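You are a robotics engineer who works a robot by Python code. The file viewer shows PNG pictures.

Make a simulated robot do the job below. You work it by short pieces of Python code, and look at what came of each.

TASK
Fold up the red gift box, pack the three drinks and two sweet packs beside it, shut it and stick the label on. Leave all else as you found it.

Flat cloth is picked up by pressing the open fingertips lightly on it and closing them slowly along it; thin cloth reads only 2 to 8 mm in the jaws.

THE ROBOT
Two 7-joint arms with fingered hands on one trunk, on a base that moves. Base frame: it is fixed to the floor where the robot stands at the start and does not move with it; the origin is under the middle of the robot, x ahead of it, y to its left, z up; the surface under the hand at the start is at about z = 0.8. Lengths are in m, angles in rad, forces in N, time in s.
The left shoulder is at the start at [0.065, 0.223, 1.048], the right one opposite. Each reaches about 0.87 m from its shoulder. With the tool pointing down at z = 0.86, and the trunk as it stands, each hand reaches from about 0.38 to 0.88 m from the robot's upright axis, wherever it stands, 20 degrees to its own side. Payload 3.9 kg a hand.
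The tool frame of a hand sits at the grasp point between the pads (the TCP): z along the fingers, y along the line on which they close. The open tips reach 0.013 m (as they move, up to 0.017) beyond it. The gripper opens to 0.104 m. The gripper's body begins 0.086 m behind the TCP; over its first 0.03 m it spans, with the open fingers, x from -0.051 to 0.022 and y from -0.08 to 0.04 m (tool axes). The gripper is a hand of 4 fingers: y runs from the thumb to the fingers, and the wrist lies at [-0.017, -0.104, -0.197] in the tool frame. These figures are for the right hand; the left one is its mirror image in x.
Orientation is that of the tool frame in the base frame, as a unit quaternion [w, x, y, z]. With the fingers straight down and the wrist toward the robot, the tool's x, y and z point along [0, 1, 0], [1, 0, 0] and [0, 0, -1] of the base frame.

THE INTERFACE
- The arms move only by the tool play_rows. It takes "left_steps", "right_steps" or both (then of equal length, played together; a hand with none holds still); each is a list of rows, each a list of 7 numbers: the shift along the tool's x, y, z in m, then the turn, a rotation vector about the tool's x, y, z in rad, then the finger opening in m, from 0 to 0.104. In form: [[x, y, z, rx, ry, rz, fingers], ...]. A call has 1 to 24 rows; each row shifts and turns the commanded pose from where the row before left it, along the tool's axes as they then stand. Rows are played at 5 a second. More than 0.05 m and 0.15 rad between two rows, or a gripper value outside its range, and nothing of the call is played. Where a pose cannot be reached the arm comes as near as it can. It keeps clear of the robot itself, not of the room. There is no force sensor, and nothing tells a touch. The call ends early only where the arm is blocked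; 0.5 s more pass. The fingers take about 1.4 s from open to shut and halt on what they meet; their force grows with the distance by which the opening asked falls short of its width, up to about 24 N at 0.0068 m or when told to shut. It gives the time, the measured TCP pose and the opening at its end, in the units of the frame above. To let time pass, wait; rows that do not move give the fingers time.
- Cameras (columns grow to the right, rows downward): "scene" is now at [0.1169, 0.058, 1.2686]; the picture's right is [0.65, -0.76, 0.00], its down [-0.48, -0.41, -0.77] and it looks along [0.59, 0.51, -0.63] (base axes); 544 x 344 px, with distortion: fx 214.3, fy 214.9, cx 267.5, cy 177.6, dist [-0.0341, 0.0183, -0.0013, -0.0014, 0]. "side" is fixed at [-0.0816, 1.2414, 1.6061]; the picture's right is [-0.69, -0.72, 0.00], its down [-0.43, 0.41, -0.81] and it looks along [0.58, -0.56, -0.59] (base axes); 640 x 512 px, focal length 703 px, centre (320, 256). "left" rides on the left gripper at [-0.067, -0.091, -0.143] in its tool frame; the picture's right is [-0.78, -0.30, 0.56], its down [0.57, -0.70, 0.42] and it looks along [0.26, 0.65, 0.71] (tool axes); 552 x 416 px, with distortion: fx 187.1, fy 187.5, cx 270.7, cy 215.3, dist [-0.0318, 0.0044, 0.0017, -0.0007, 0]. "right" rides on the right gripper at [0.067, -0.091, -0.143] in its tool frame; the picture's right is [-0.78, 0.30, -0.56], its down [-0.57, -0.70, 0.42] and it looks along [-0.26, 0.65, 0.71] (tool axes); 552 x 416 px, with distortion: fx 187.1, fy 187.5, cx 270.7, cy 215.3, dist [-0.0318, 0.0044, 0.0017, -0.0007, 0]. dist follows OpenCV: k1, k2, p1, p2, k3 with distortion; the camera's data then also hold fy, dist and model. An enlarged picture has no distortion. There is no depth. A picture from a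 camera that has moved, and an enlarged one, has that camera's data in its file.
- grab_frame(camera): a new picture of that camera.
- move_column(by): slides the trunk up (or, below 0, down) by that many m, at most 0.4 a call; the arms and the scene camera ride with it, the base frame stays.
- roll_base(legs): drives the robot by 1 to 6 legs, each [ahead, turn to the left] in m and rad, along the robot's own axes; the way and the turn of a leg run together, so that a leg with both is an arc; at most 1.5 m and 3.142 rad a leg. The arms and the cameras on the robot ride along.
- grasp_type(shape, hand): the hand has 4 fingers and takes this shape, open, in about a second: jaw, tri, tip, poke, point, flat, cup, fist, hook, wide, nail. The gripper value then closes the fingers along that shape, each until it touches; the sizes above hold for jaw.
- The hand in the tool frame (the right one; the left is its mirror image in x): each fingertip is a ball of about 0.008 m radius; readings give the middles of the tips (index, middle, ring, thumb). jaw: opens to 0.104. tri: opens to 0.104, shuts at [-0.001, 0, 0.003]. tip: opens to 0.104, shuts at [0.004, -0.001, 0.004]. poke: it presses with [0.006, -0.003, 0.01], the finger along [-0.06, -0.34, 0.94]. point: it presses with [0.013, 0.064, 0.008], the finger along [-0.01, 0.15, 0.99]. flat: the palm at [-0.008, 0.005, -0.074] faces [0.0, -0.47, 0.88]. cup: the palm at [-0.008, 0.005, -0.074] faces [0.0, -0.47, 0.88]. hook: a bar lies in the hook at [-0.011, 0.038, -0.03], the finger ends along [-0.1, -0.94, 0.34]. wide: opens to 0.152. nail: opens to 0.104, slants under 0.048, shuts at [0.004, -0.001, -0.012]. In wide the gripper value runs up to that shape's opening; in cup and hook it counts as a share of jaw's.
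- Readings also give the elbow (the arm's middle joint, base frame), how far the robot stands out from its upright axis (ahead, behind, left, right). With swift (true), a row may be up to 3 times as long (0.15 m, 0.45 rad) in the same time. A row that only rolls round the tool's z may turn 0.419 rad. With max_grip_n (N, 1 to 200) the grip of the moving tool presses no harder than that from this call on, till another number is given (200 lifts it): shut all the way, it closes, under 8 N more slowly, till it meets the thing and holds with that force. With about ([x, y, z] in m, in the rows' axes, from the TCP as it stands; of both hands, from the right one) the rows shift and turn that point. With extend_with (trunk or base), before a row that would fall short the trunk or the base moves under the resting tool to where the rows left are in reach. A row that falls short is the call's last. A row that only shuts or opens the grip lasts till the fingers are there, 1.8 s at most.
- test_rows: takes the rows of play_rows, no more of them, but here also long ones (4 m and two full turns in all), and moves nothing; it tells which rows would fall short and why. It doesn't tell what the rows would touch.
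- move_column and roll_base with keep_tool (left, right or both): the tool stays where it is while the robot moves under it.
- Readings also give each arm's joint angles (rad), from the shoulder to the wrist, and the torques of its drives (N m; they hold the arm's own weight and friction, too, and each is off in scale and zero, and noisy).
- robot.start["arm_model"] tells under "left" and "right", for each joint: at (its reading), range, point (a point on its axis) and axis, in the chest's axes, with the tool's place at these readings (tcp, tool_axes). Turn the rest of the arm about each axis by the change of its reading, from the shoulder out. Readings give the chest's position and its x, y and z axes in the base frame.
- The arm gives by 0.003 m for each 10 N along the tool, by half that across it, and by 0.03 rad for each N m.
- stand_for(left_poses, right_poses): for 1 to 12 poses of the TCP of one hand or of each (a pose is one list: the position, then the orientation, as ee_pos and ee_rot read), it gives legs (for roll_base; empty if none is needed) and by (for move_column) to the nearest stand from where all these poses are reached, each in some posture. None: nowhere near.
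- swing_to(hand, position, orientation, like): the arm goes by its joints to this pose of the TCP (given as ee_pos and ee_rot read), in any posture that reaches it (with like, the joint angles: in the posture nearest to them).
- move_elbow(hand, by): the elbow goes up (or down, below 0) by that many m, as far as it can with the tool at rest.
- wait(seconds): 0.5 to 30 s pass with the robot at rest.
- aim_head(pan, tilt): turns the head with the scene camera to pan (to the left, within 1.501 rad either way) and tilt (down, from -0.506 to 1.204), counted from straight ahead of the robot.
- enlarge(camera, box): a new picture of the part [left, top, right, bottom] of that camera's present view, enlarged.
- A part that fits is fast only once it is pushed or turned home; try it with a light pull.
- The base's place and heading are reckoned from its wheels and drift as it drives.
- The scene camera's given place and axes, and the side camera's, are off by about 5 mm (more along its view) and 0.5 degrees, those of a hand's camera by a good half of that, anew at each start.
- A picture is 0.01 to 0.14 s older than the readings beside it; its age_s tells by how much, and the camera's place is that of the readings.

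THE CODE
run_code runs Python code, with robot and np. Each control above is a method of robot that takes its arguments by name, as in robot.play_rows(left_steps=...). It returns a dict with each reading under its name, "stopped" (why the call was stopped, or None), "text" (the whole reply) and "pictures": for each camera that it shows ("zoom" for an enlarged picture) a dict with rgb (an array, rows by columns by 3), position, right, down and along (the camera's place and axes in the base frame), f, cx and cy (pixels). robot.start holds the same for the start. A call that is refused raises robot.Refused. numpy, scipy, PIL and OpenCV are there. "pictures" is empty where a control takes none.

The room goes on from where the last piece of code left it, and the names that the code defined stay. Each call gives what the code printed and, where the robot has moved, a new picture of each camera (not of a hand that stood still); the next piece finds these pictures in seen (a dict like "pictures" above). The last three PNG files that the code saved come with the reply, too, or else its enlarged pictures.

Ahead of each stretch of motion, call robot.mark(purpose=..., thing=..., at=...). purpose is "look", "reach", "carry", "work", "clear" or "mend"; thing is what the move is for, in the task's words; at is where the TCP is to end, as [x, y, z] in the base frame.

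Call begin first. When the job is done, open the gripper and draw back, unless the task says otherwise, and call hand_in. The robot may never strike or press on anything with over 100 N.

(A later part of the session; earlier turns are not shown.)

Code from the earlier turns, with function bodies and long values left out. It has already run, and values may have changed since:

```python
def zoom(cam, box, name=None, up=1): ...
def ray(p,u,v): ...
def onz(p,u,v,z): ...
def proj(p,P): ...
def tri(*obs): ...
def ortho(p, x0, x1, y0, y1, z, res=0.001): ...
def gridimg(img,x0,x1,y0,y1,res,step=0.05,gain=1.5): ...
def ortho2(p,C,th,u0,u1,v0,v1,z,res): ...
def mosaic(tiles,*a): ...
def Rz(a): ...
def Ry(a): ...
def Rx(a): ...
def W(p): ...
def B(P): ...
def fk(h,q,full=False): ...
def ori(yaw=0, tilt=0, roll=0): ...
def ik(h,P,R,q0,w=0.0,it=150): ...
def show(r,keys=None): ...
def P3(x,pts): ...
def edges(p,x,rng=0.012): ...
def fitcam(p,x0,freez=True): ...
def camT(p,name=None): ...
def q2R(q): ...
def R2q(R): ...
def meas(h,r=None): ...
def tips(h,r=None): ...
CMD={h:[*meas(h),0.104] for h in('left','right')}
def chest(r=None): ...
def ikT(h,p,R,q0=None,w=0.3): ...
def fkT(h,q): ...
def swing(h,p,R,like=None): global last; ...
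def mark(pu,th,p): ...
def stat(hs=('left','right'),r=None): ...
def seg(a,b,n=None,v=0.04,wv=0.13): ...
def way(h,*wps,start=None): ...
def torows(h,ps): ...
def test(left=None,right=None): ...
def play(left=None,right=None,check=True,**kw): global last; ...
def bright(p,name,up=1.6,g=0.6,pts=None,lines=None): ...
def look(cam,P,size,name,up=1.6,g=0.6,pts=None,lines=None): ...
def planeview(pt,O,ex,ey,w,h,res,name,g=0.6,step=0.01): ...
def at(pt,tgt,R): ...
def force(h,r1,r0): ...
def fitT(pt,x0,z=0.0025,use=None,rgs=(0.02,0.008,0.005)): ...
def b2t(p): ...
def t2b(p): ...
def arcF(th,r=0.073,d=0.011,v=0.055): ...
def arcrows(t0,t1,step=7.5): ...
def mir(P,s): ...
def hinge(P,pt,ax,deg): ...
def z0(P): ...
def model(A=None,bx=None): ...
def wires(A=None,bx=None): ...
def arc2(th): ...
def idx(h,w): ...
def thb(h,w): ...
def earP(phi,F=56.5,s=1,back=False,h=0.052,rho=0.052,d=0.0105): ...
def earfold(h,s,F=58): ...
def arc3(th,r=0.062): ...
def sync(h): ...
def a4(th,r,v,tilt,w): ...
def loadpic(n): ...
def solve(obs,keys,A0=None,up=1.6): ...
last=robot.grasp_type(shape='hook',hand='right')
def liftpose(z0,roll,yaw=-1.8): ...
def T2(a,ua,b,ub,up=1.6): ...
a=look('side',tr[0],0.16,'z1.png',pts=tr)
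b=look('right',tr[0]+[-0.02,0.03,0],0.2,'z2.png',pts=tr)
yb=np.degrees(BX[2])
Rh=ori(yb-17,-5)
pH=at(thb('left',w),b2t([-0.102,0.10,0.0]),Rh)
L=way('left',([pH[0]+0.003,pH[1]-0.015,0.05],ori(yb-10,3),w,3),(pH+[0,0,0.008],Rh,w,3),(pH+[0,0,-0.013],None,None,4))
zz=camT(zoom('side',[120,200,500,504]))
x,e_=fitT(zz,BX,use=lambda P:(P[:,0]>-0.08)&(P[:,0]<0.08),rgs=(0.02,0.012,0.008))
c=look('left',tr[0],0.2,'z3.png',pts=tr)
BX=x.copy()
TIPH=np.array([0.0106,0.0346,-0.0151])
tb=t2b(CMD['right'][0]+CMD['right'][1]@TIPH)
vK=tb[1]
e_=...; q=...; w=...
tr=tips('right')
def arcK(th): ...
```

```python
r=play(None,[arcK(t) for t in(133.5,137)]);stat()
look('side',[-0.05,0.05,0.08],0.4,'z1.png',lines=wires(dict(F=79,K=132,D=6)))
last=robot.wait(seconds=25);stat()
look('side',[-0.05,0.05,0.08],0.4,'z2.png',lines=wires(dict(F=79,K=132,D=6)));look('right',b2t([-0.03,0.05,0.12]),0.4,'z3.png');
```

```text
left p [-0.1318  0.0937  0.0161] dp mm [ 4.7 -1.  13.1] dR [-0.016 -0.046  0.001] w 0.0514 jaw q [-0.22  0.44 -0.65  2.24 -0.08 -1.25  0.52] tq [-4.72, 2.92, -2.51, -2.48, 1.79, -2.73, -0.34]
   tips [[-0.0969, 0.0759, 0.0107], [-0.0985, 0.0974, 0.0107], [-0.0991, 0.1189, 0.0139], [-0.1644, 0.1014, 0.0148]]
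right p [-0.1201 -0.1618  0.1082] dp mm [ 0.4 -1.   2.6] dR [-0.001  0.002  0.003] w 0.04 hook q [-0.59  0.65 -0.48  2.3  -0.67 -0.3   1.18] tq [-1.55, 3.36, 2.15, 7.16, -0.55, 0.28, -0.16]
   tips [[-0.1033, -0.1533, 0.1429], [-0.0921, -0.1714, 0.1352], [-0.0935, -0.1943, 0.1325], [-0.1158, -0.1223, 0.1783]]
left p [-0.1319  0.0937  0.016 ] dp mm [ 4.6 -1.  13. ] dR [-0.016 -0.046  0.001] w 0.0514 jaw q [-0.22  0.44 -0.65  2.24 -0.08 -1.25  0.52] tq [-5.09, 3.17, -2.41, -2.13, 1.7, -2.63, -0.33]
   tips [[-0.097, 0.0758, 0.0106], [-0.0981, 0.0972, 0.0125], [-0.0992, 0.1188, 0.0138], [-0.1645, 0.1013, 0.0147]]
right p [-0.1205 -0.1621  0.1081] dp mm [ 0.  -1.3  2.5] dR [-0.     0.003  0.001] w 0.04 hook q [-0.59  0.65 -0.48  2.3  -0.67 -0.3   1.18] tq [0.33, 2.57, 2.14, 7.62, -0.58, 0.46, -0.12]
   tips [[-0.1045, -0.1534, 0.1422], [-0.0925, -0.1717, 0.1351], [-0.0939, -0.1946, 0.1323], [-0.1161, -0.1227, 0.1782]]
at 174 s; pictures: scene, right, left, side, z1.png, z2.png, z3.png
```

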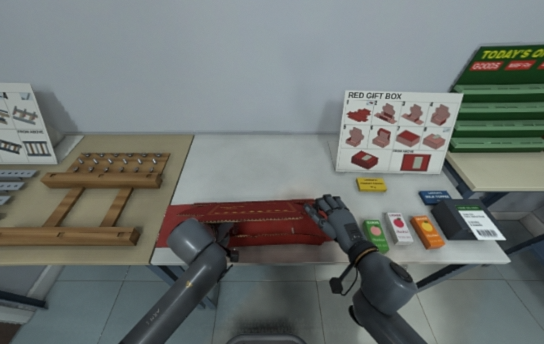

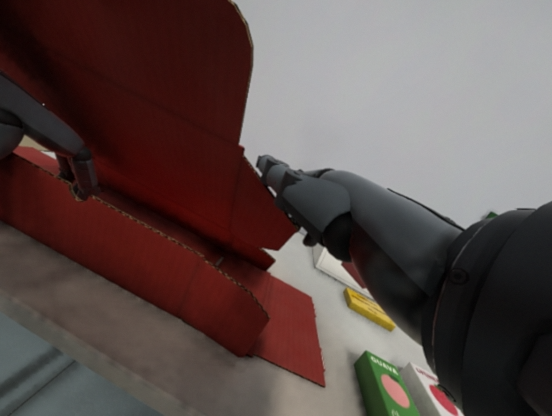

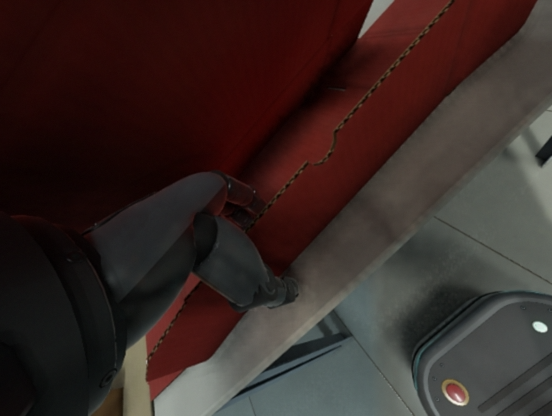

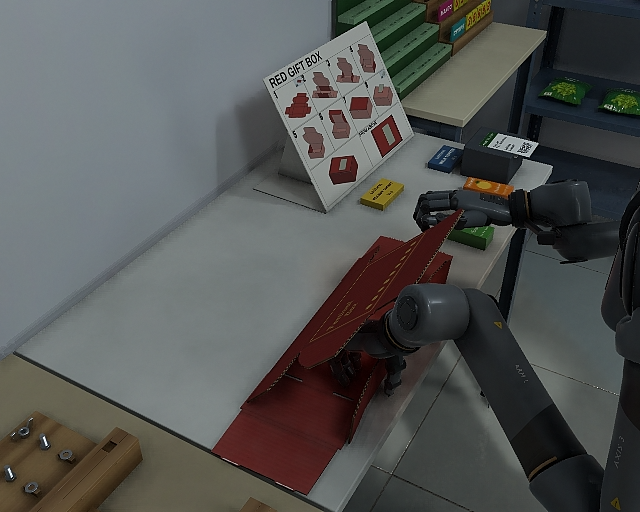

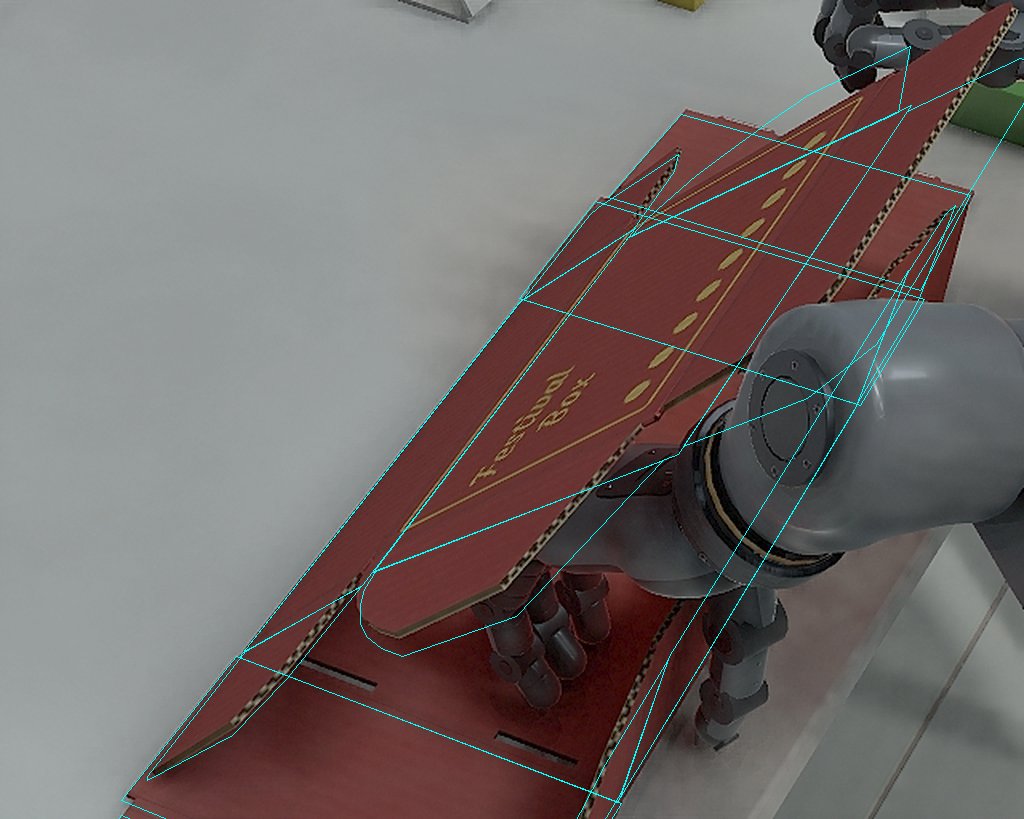

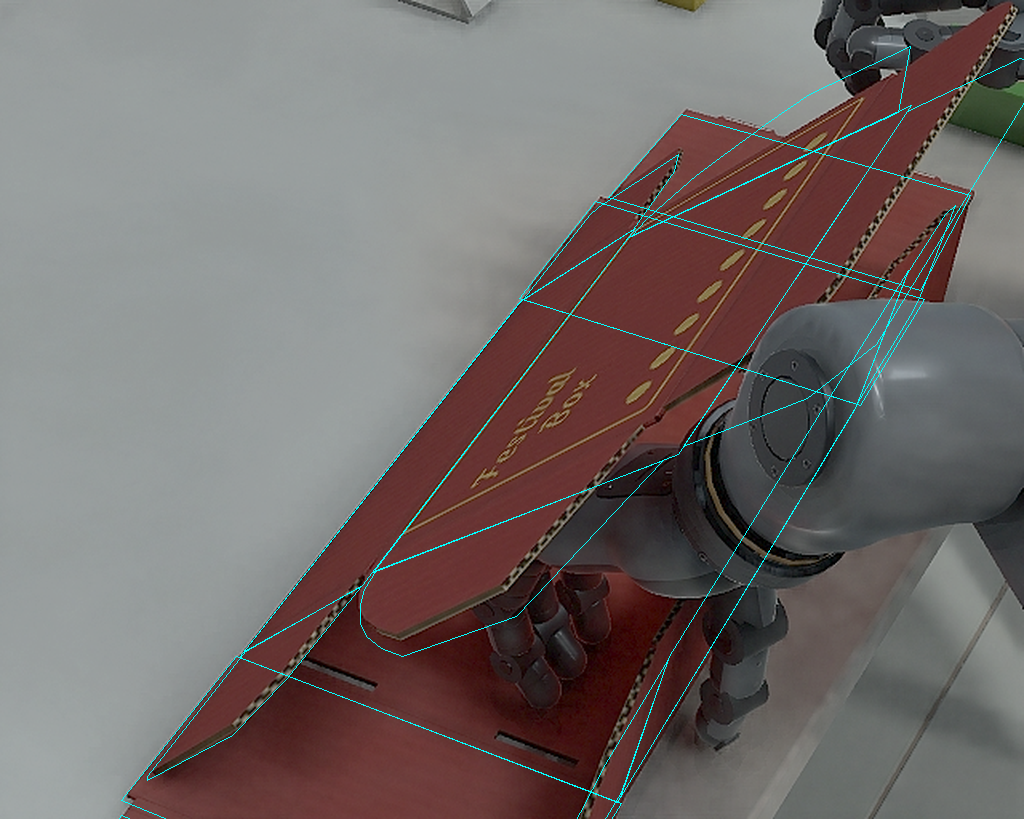

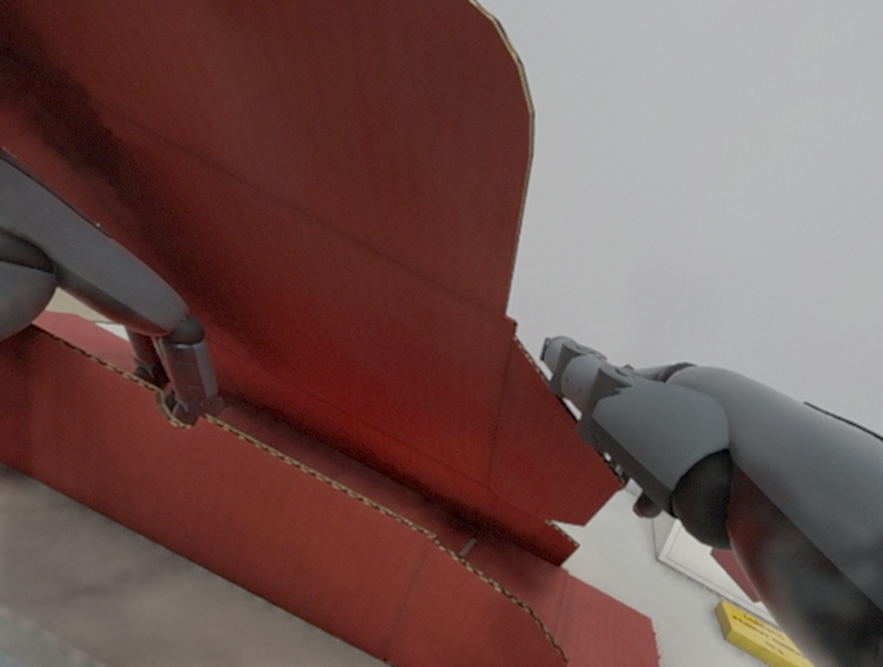

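```python
def arcK2(th,rel,rt=0.192):
    a=np.radians(th);R=Rz(BX[2])@Ry(-a)@ori(-17,-rel);d=0.0105
    return (at(TIPH,b2t([0.0815+rt*np.cos(a)+d*np.sin(a),vK+0.005,0.001+rt*np.sin(a)-d*np.cos(a)]),R),R,0.104)
mark('clear','red gift box back wall',arcK2(66,70)[0])
r=play(None,[arcK2(t,np.interp(t,[66,137],[70,102])) for t in np.linspace(129,66,10)]);stat()
a=look('side',[0.03,0.03,0.12],0.55,'z1.png',lines=wires(dict(F=79,K=70,D=2)));tr=tips('right');look('side',tr[0],0.2,'z2.png',pts=tr);
```

```text
left p [-0.1318  0.0935  0.0161] dp mm [ 4.8 -1.2 13.1] dR [-0.015 -0.048  0.003] w 0.0526 jaw q [-0.23  0.44 -0.65  2.24 -0.08 -1.25  0.52] tq [-4.62, 3.37, -2.68, -1.96, 1.96, -2.38, -0.29]
   tips [[-0.0985, 0.0758, 0.011], [-0.0968, 0.0968, 0.0117], [-0.0973, 0.1179, 0.0133], [-0.1644, 0.1011, 0.0147]]
right p [ 0.0818 -0.1466  0.1606] dp mm [ 0.5 -0.7  2.9] dR [ 0.002  0.004 -0.003] w 0.0398 hook q [ 0.65  0.79 -0.68  1.87  0.72 -1.27  1.07] tq [13.22, 3.6, 5.82, 5.23, -0.43, 0.38, -0.16]
   tips [[0.1166, -0.1437, 0.1767], [0.1187, -0.162, 0.1637], [0.111, -0.1845, 0.164], [0.1367, -0.1136, 0.2099]]
at 177 s; pictures: scene, right, side, z1.png, z2.png
```

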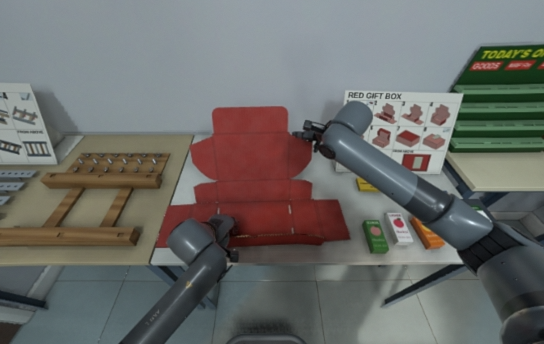

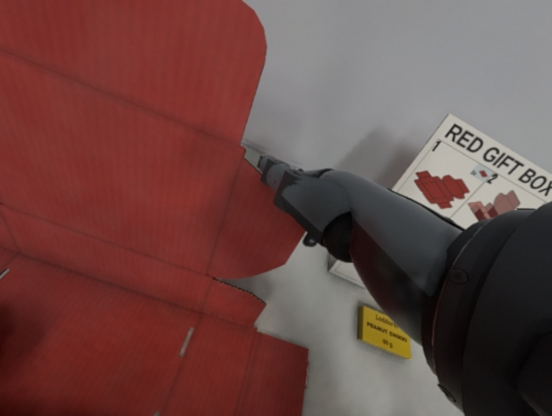

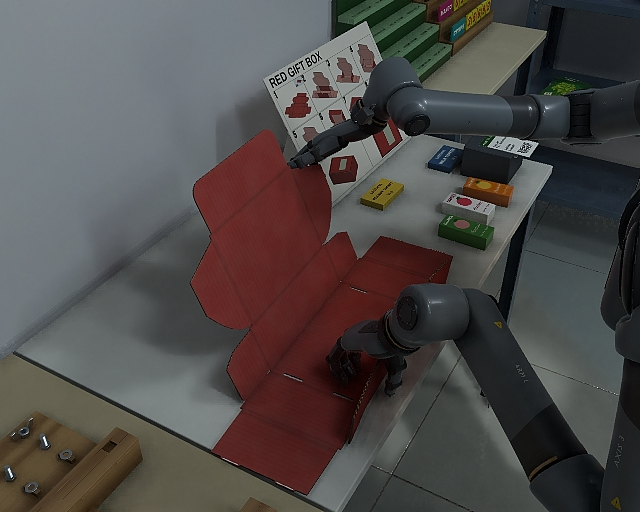

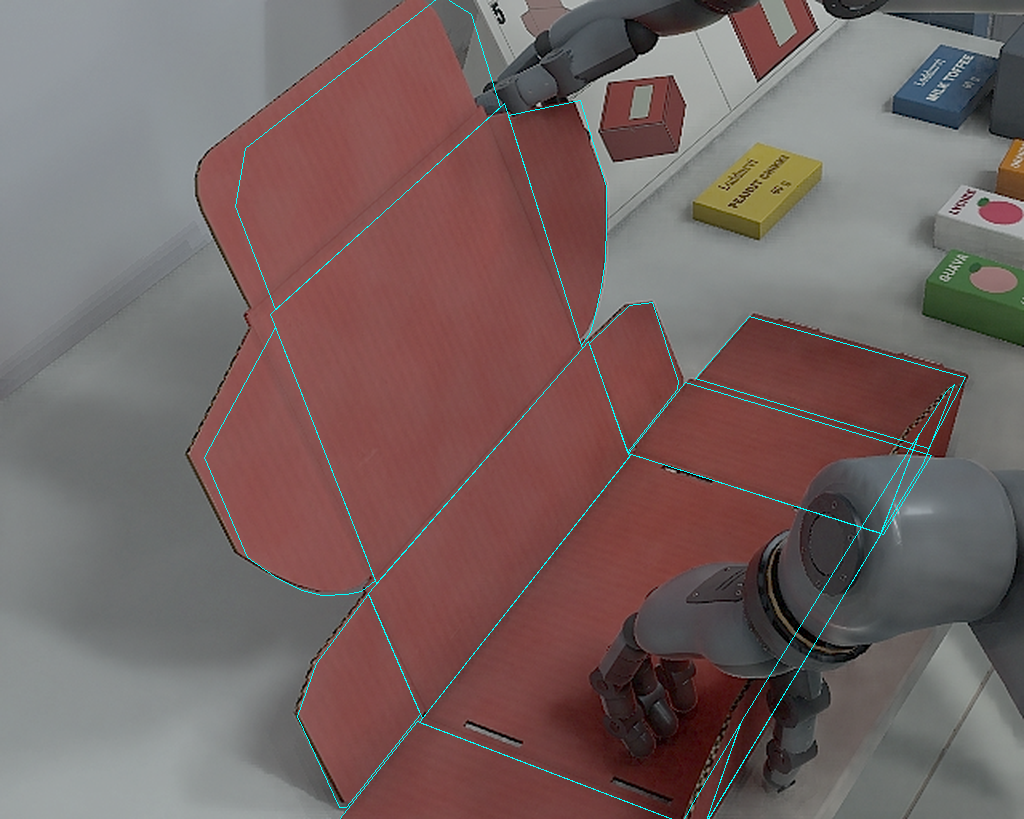

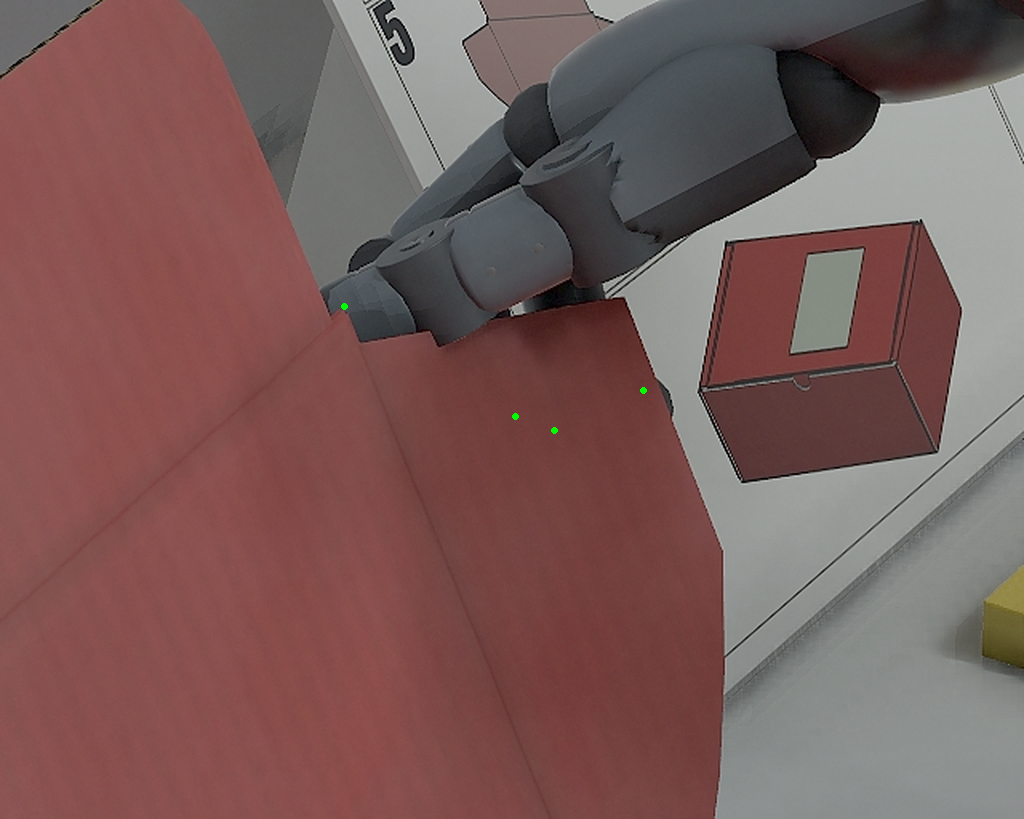

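```python
p,R,w=CMD['right']
mark('clear','red gift box back wall',[0.0,-0.27,0.14])
r=play(None,way('right',(p+[0.006,-0.03,0.012],None,None,2),(p+[0.0,-0.075,0.015],None,None,2),([0.02,-0.26,0.15],ori(25,10),None,5)));stat(['right'])
a=look('side',[0.03,0.03,0.12],0.55,'z1.png',lines=wires(dict(F=79,K=70,D=-2,fR=8)));look('right',b2t([0.03,-0.12,0.05]),0.4,'z2.png',lines=wires(dict(F=79,K=70,D=-2,fR=8,eFR=-6)));
```

```text
right p [ 0.019  -0.2598  0.1513] dp mm [-1.   0.2  1.3] dR [0.003 0.002 0.002] w 0.0398 hook q [ 0.21  1.22 -0.46  2.16  0.83 -0.8   0.46] tq [10.18, 7.31, 8.8, 3.97, -1.08, 0.89, -0.02]
   tips [[0.0417, -0.2383, 0.1738], [0.0555, -0.2549, 0.1673], [0.0583, -0.2782, 0.172], [0.0349, -0.1976, 0.2004]]
at 179 s; pictures: scene, right, side, z1.png, z2.png
```

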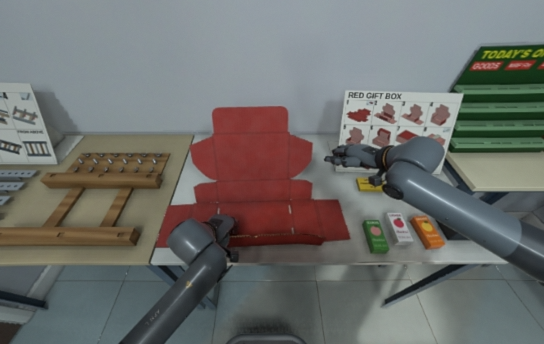

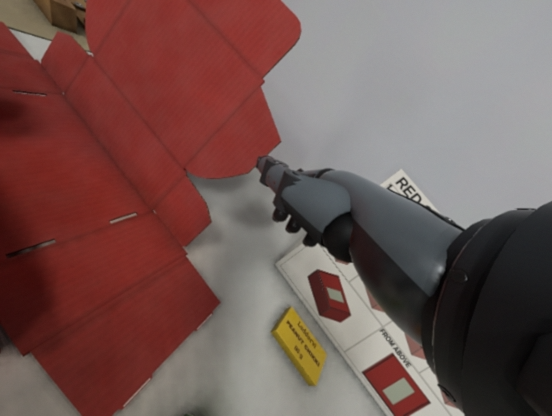

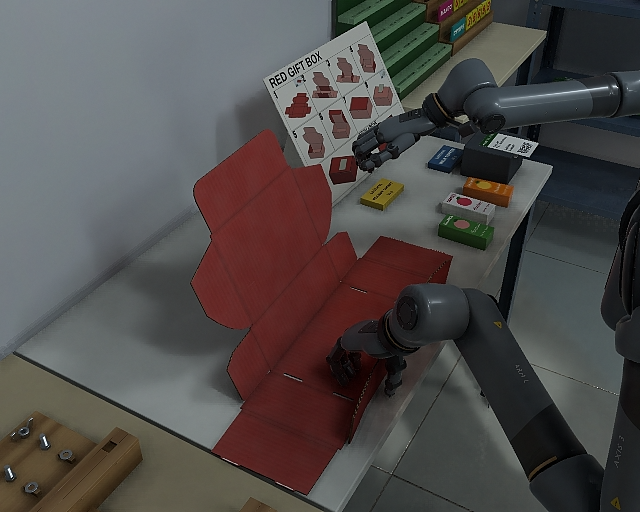

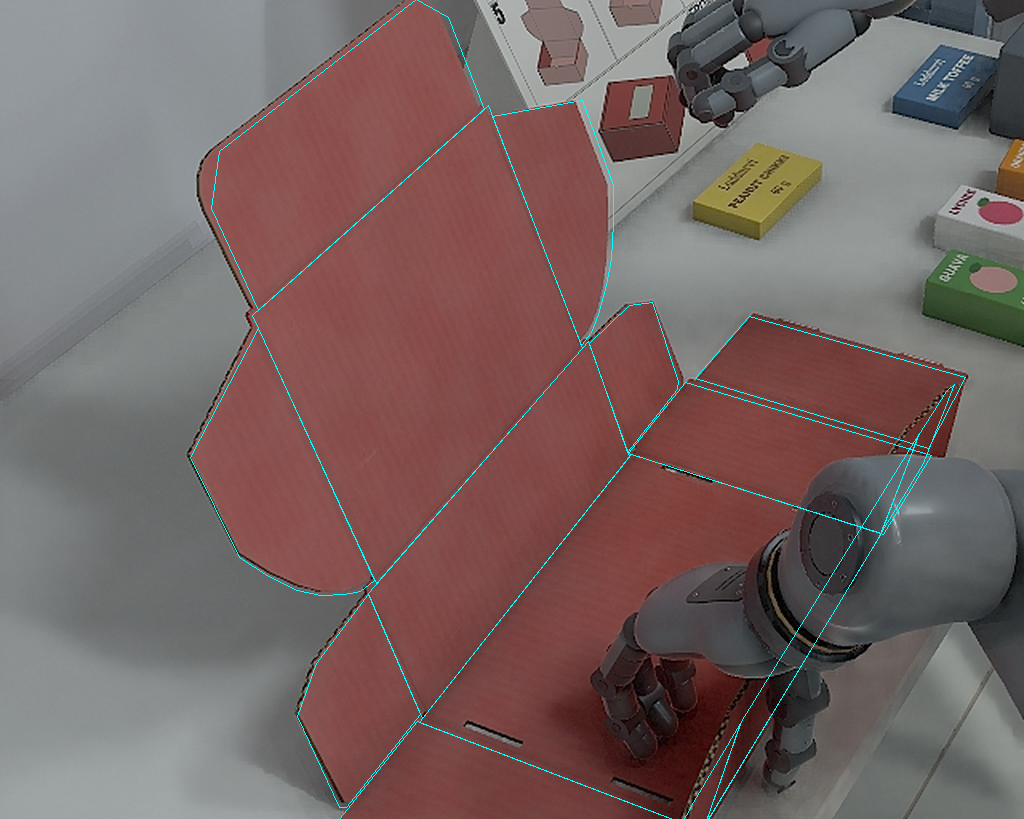

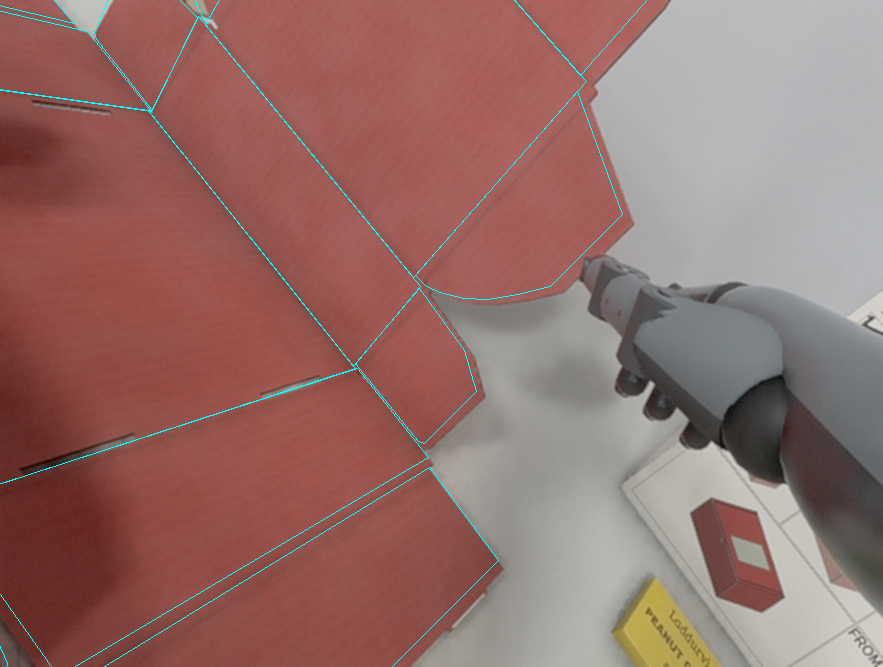

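```python
def hs(p,roll=0,yaw=0,s=-1):
    # hand from the side (s=-1: right hand from the right); p pitch down; roll: fingers lower than thumb; yaw: fingers lead
    return Rz(BX[2]-s*np.radians(yaw))@Ry(np.radians(roll))@ori(0,0,-s*(90-p))
def backear(h,s,phis,K0=70):
    out=[]
    for phi in phis:
        K=np.interp(phi,[0,15,60,110,170],[K0,K0+10,K0+12,80,82]);a=np.radians(phi)
        rho=np.interp(phi,[0,90,130,170],[0.063,0.058,0.048,0.042]);n=rho*np.sin(a)-0.0105*np.cos(a)
        w=0.062 if phi<100 else min(0.062,n+0.0105-0.0165)
        R=hs(np.interp(phi,[0,60,120],[28,24,17]),np.interp(phi,[0,90],[0,6]),np.interp(phi,[0,60,110],[-10,0,0]),s)
        out.append((at(thb(h,w),earP(phi,K,s,True,h=0.055,rho=rho),R),R,w))
    return out
E=backear('right',-1,np.arange(0,171,10))
def chk(h,ps,step=1):
    q=np.array(last[h+'_joint angles'])
    for i,(p,R,w) in enumerate(ps):
        q,e=ikT(h,p,R,q,0.03)
        if i%step==0 or i==len(ps)-1:
            pts=fkT(h,q)[2];s=1 if h=='right' else -1
            print(np.round(p,3),round(w,3),np.round(q,2),round(e,4),'elb',np.round(pts[3],2),'wr',np.round(pts[5],3),'ring',np.round(p+R@[-s*0.033,w/2+0.008,0],3),'th',np.round(p+R@thb(h,w),3))
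st=(E[0][0]+Rz(BX[2])@[0.012,-0.035,0.006],E[0][1],0.062)
pre=way('right',(st[0]+[-0.01,-0.01,0.03],st[1],0.07),(*st,2),(E[0][0]+Rz(BX[2])@[0.008,0,0],None,None,2),start=(CMD['right'][0],CMD['right'][1],0.104))
print(len(pre));chk('right',pre+E,3);test(None,pre+E)
```

```text
14
[ 0.028 -0.255  0.144] 0.101 [ 0.22  1.18 -0.46  2.11  0.88 -0.77  0.49] 0.0 elb [-0.4  -0.5   0.31] wr [-0.087 -0.342  0.314] ring [ 0.094 -0.265  0.151] th [-0.026 -0.276  0.13 ]
[ 0.053 -0.241  0.125] 0.09 [ 0.24  1.06 -0.45  1.95  1.08 -0.66  0.52] 0.0 elb [-0.39 -0.49  0.28] wr [-0.059 -0.364  0.273] ring [ 0.112 -0.26   0.12 ] th [ 0.001 -0.25   0.113]
[ 0.078 -0.227  0.105] 0.08 [ 0.25  0.93 -0.42  1.77  1.31 -0.58  0.51] 0.0 elb [-0.38 -0.47  0.25] wr [-0.039 -0.378  0.221] ring [ 0.128 -0.25   0.088] th [ 0.029 -0.226  0.098]
[ 0.102 -0.213  0.086] 0.07 [ 0.26  0.74 -0.33  1.58  1.53 -0.57  0.44] 0.0 elb [-0.37 -0.43  0.22] wr [-0.024 -0.379  0.164] ring [ 0.143 -0.234  0.057] th [ 0.059 -0.205  0.085]
[ 0.11  -0.185  0.053] 0.062 [ 0.28  0.6  -0.33  1.49  1.46 -0.57  0.37] 0.0 elb [-0.36 -0.4   0.2 ] wr [-0.017 -0.352  0.131] ring [ 0.146 -0.206  0.024] th [ 0.07  -0.178  0.052]
[ 0.082 -0.168  0.055] 0.062 [ 0.2   0.59 -0.32  1.59  1.4  -0.59  0.43] 0.0 elb [-0.38 -0.4   0.19] wr [-0.039 -0.34   0.132] ring [ 0.119 -0.187  0.026] th [ 0.043 -0.162  0.055]
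[ 0.048 -0.156  0.059] 0.062 [ 0.14  0.59 -0.28  1.67  1.47 -0.69  0.37] 0.0 elb [-0.4  -0.4   0.18] wr [-0.055 -0.34   0.133] ring [ 0.085 -0.171  0.028] th [ 0.008 -0.154  0.06 ]
[ 0.026 -0.132  0.061] 0.062 [ 0.11  0.55 -0.27  1.71  1.47 -0.75  0.38] 0.0 elb [-0.41 -0.39  0.18] wr [-0.065 -0.324  0.13 ] ring [ 0.063 -0.143  0.027] th [-0.014 -0.132  0.063]
[ 0.016 -0.103  0.062] 0.05 [ 0.09  0.49 -0.29  1.73  1.44 -0.74  0.43] 0.0 elb [-0.42 -0.37  0.17] wr [-0.074 -0.299  0.122] ring [ 0.046 -0.113  0.027] th [-0.019 -0.102  0.065]
[ 0.02  -0.079  0.06 ] 0.038 [ 0.11  0.43 -0.31  1.7   1.43 -0.71  0.42] 0.0 elb [-0.41 -0.36  0.16] wr [-0.07  -0.277  0.112] ring [ 0.044 -0.088  0.026] th [-0.007 -0.078  0.062]
[ 0.028 -0.065  0.058] 0.019 [ 0.14  0.41 -0.34  1.67  1.41 -0.69  0.44] 0.0 elb [-0.4  -0.35  0.16] wr [-0.063 -0.262  0.11 ] ring [ 0.042 -0.074  0.025] th [ 0.01  -0.063  0.059]
[ 0.031 -0.062  0.057] 0.012 [ 0.15  0.41 -0.34  1.65  1.41 -0.69  0.43] 0.0 elb [-0.4  -0.35  0.16] wr [-0.06  -0.26   0.109] ring [ 0.042 -0.071  0.024] th [ 0.016 -0.06   0.058]
right every row is in reach
right fingertips at the last pose, as now bent (base frame): [[0.645, 0.565, 0.869], [0.647, 0.566, 0.847], [0.643, 0.552, 0.828], [0.668, 0.561, 0.912]]
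at 179 s; pictures: scene, side
```

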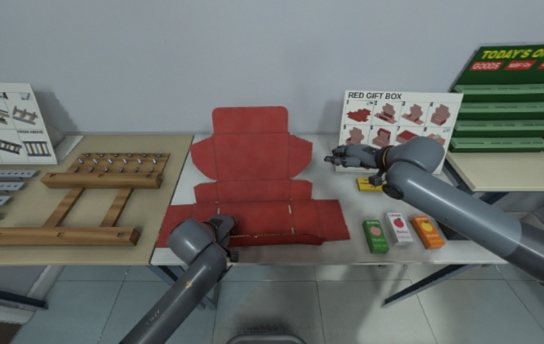

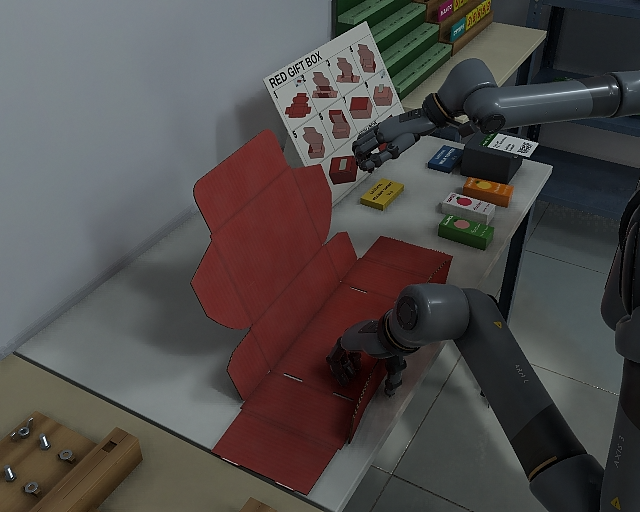

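```python
def backear(h,s,phis,K0=70):
    out=[]
    for phi in phis:
        K=np.interp(phi,[0,15,60,110,170],[K0,K0+10,K0+12,80,82]);a=np.radians(phi)
        rho=np.interp(phi,[0,90,130,170],[0.063,0.058,0.048,0.042]);n=rho*np.sin(a)-0.0105*np.cos(a)
        w=0.062 if phi<100 else min(0.062,n+0.0105-0.0165)
        R=hs(np.interp(phi,[0,60,120],[28,24,17]),np.interp(phi,[0,90],[0,6]),np.interp(phi,[0,60,110],[7,0,0]),s)
        out.append((at(thb(h,w),earP(phi,K,s,True,h=0.055,rho=rho),R),R,w))
    return out
E=backear('right',-1,np.arange(0,171,10))
st=(E[0][0]+Rz(BX[2])@[0.016,-0.033,0.006],E[0][1],0.062)
last=robot.grasp_type(shape='jaw',hand='right');CMD['right'][2]=0.104
pre=way('right',(st[0]+[-0.02,-0.008,0.025],st[1],0.066),(*st,2),(E[0][0]+Rz(BX[2])@[0.012,0,0],None,None,2))
mark('work','red gift box right back ear',E[-1][0])
r=play(None,pre);r=play(None,E[:9]);stat(['right'])
a=look('side',b2t([0.06,-0.13,0.05]),0.28,'z1.png',lines=wires(dict(F=79,K=80,D=-2,fR=8,eKR=80)));look('left',b2t([0.06,-0.13,0.05]),0.25,'z2.png');
```

```text
right p [ 0.0219 -0.125   0.0614] dp mm [-0.1 -2.4  0.3] dR [0.002 0.004 0.006] w 0.065 jaw q [ 0.21  0.78 -0.51  1.72  1.71 -0.53  0.39] tq [11.49, 5.28, 6.47, 6.51, 0.18, 0.31, -0.17]
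   tips [[0.0594, -0.1158, 0.0654], [0.0601, -0.1236, 0.0459], [0.0582, -0.1351, 0.0272], [-0.0187, -0.1241, 0.0637]]
at 186 s; pictures: scene, right, side, z1.png, z2.png
```

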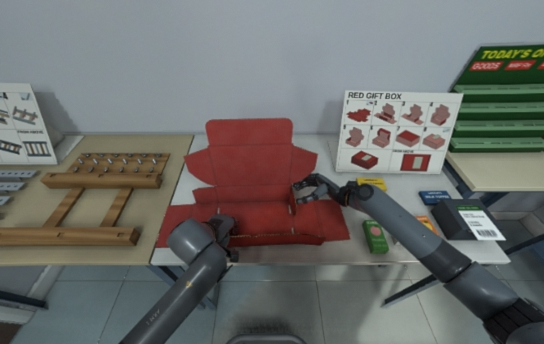

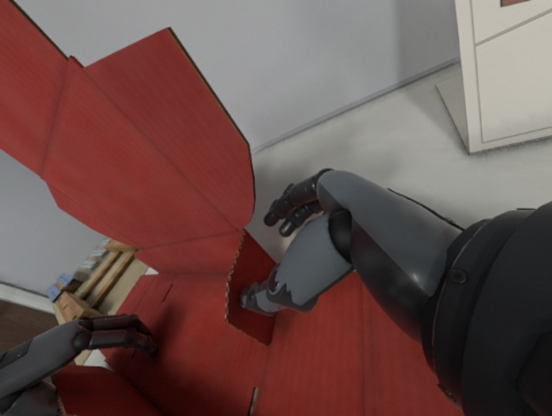

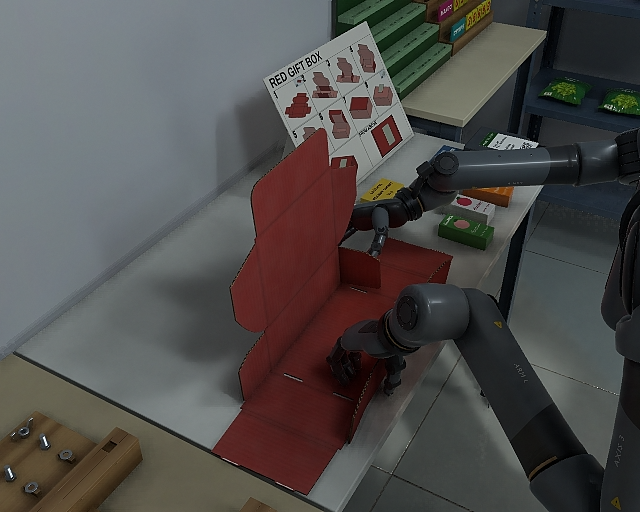

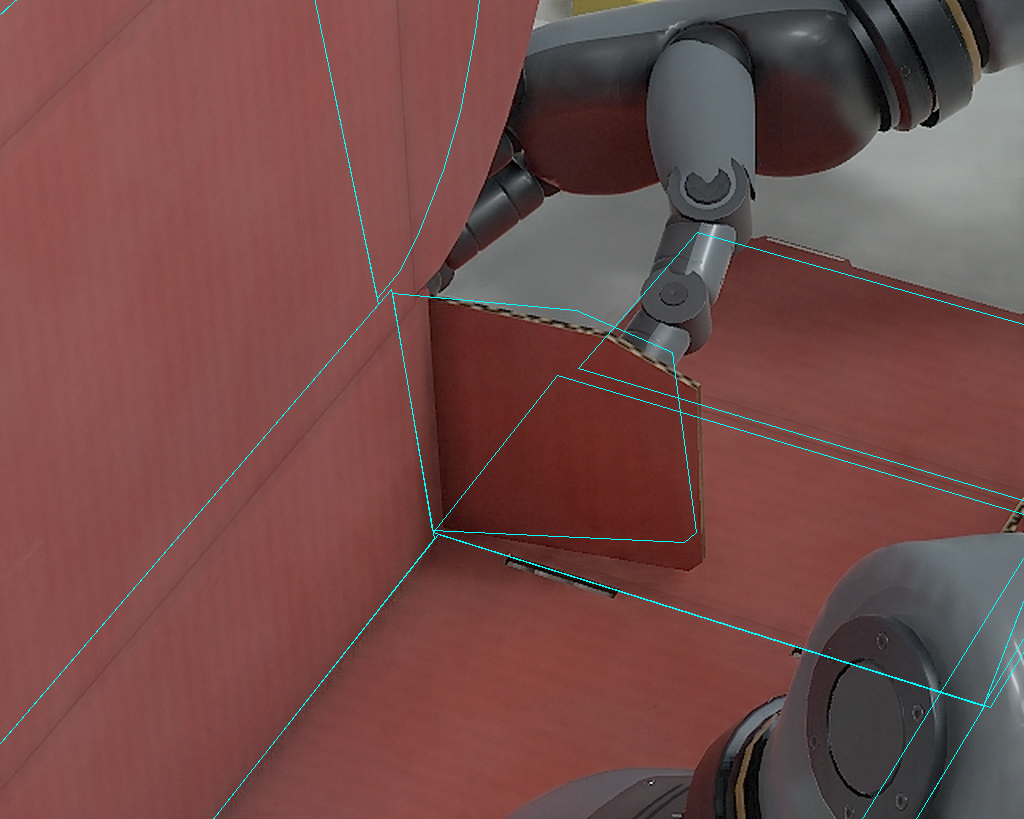

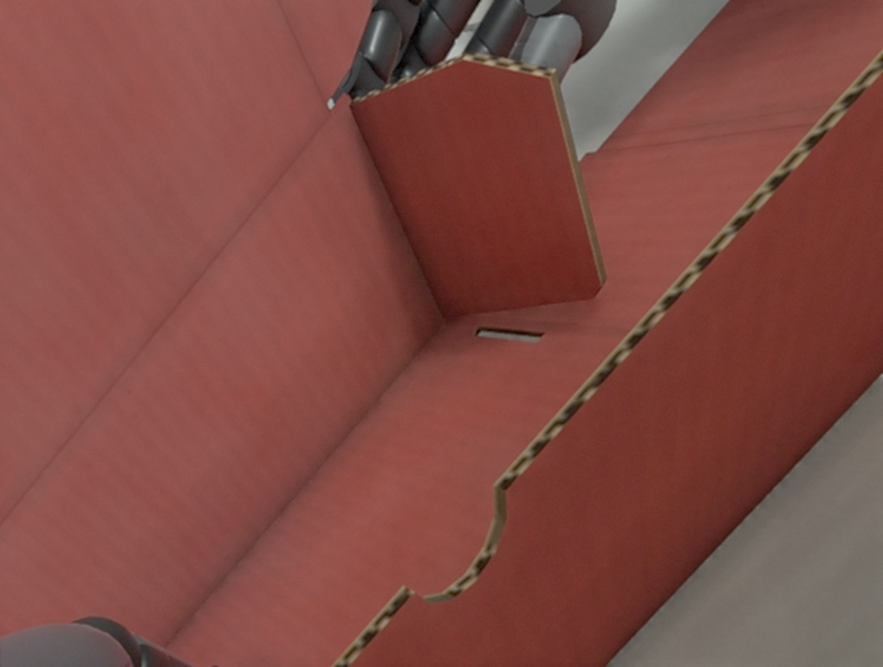

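```python
def backear2(h,s,phis,K=85):
    out=[]
    for phi in phis:
        a=np.radians(phi);rho=np.interp(phi,[0,90,130,170],[0.063,0.058,0.048,0.042]);n=rho*np.sin(a)-0.0105*np.cos(a)
        w=0.062 if phi<90 else min(0.058,n+0.0105-0.0175)
        R=hs(np.interp(phi,[0,60,120],[28,24,17]),5,0,s)
        out.append((at(thb(h,w),earP(phi,K,s,True,h=0.055,rho=rho),R),R,w))
    return out
r=play(None,backear2('right',-1,[90,100,110,120,130,140,150,158,165,165]),max_grip_n=12);stat(['right'])
a=look('side',b2t([0.06,-0.1,0.05]),0.25,'z1.png',lines=wires(dict(F=79,K=85,D=-2,fR=8,eKR=160)));look('right',b2t([0.07,-0.1,0.06]),0.2,'z2.png');
```

```text
right p [ 0.0253 -0.0642  0.059 ] dp mm [-0.5 -0.8  2. ] dR [ 0.002 -0.001  0.001] w 0.0244 jaw q [ 0.25  0.66 -0.58  1.69  1.65 -0.44  0.44] tq [10.66, 4.24, 5.21, 6.63, -0.28, 0.49, -0.09]
   tips [[0.0396, -0.0591, 0.0654], [0.0421, -0.0646, 0.0464], [0.0445, -0.0733, 0.0275], [0.014, -0.0645, 0.0619]]
at 188 s; pictures: scene, right, side, z1.png, z2.png
```

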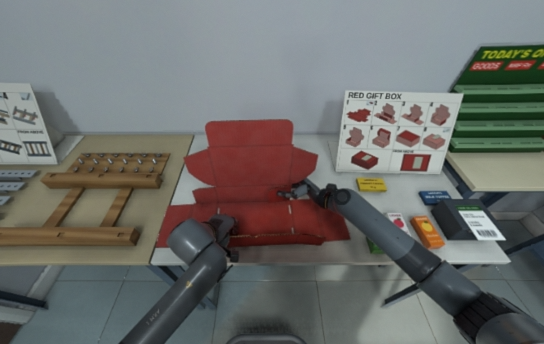

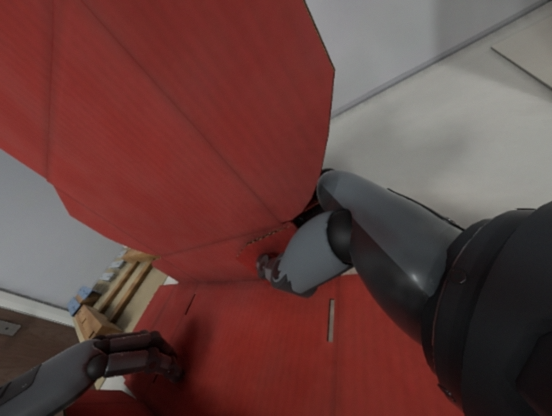

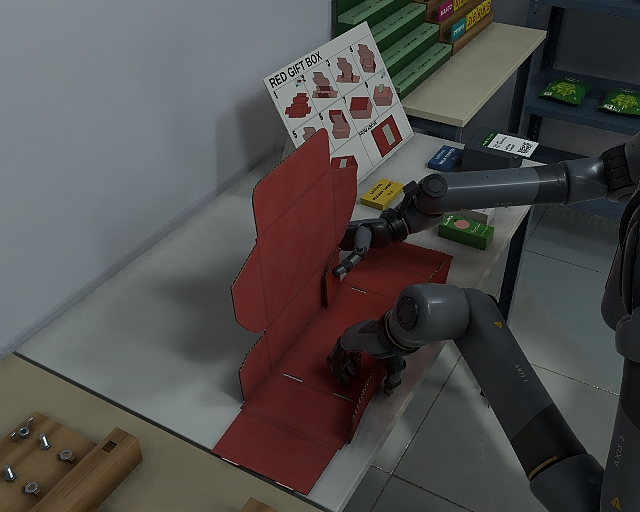

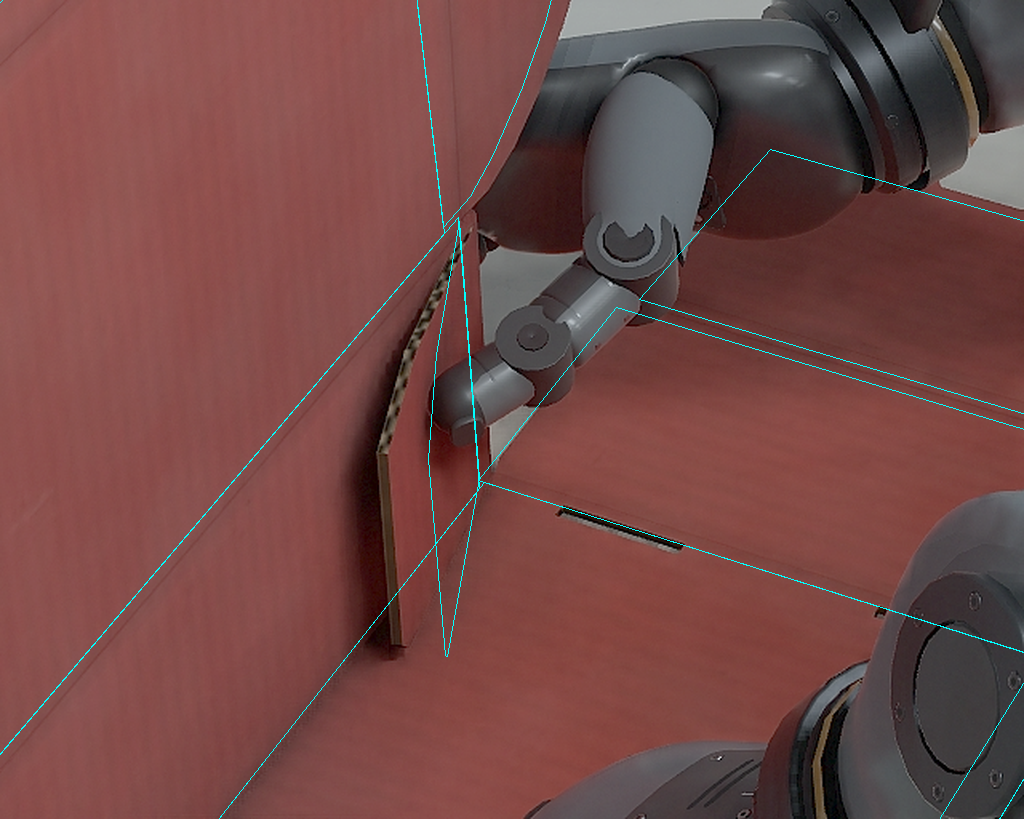

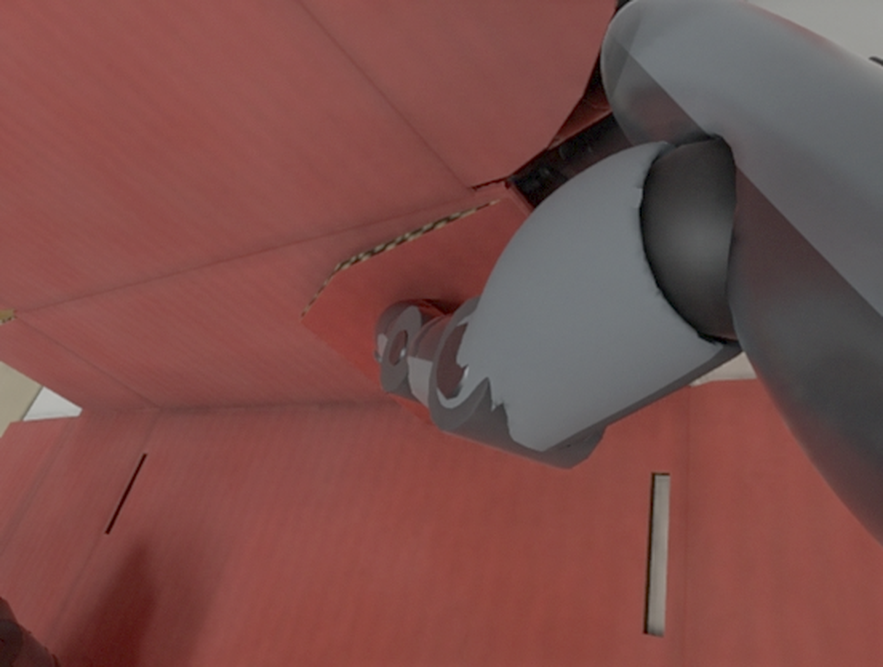

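```python
B_=backear2('right',-1,[155,140,125,110,95,82])
mark('clear','red gift box right back ear',B_[-1][0]+[0,-0.05,0.02])
r=play(None,B_+way('right',(B_[-1][0]+[-0.005,-0.055,0.02],None,0.075,3),start=B_[-1]));stat(['right'])
a=look('side',b2t([0.06,-0.1,0.05]),0.3,'z1.png',lines=wires(dict(F=79,K=72,D=-2,fR=8,eKR=90)));look('right',b2t([0.05,-0.12,0.05]),0.25,'z2.png',lines=wires(dict(F=79,K=72,D=-2,fR=8,eKR=90)));
```

```text
right p [ 0.0112 -0.1776  0.0815] dp mm [-1.1 -1.8  3.4] dR [0.001 0.007 0.006] w 0.0739 jaw q [ 0.13  0.86 -0.36  1.75  1.84 -0.63  0.31] tq [11.42, 6.44, 6.69, 5.18, 0.24, 0.3, -0.17]
   tips [[0.0559, -0.1677, 0.0857], [0.0551, -0.1758, 0.0654], [0.0554, -0.1874, 0.0464], [-0.0349, -0.1772, 0.0845]]
at 191 s; pictures: scene, right, side, z1.png, z2.png
```

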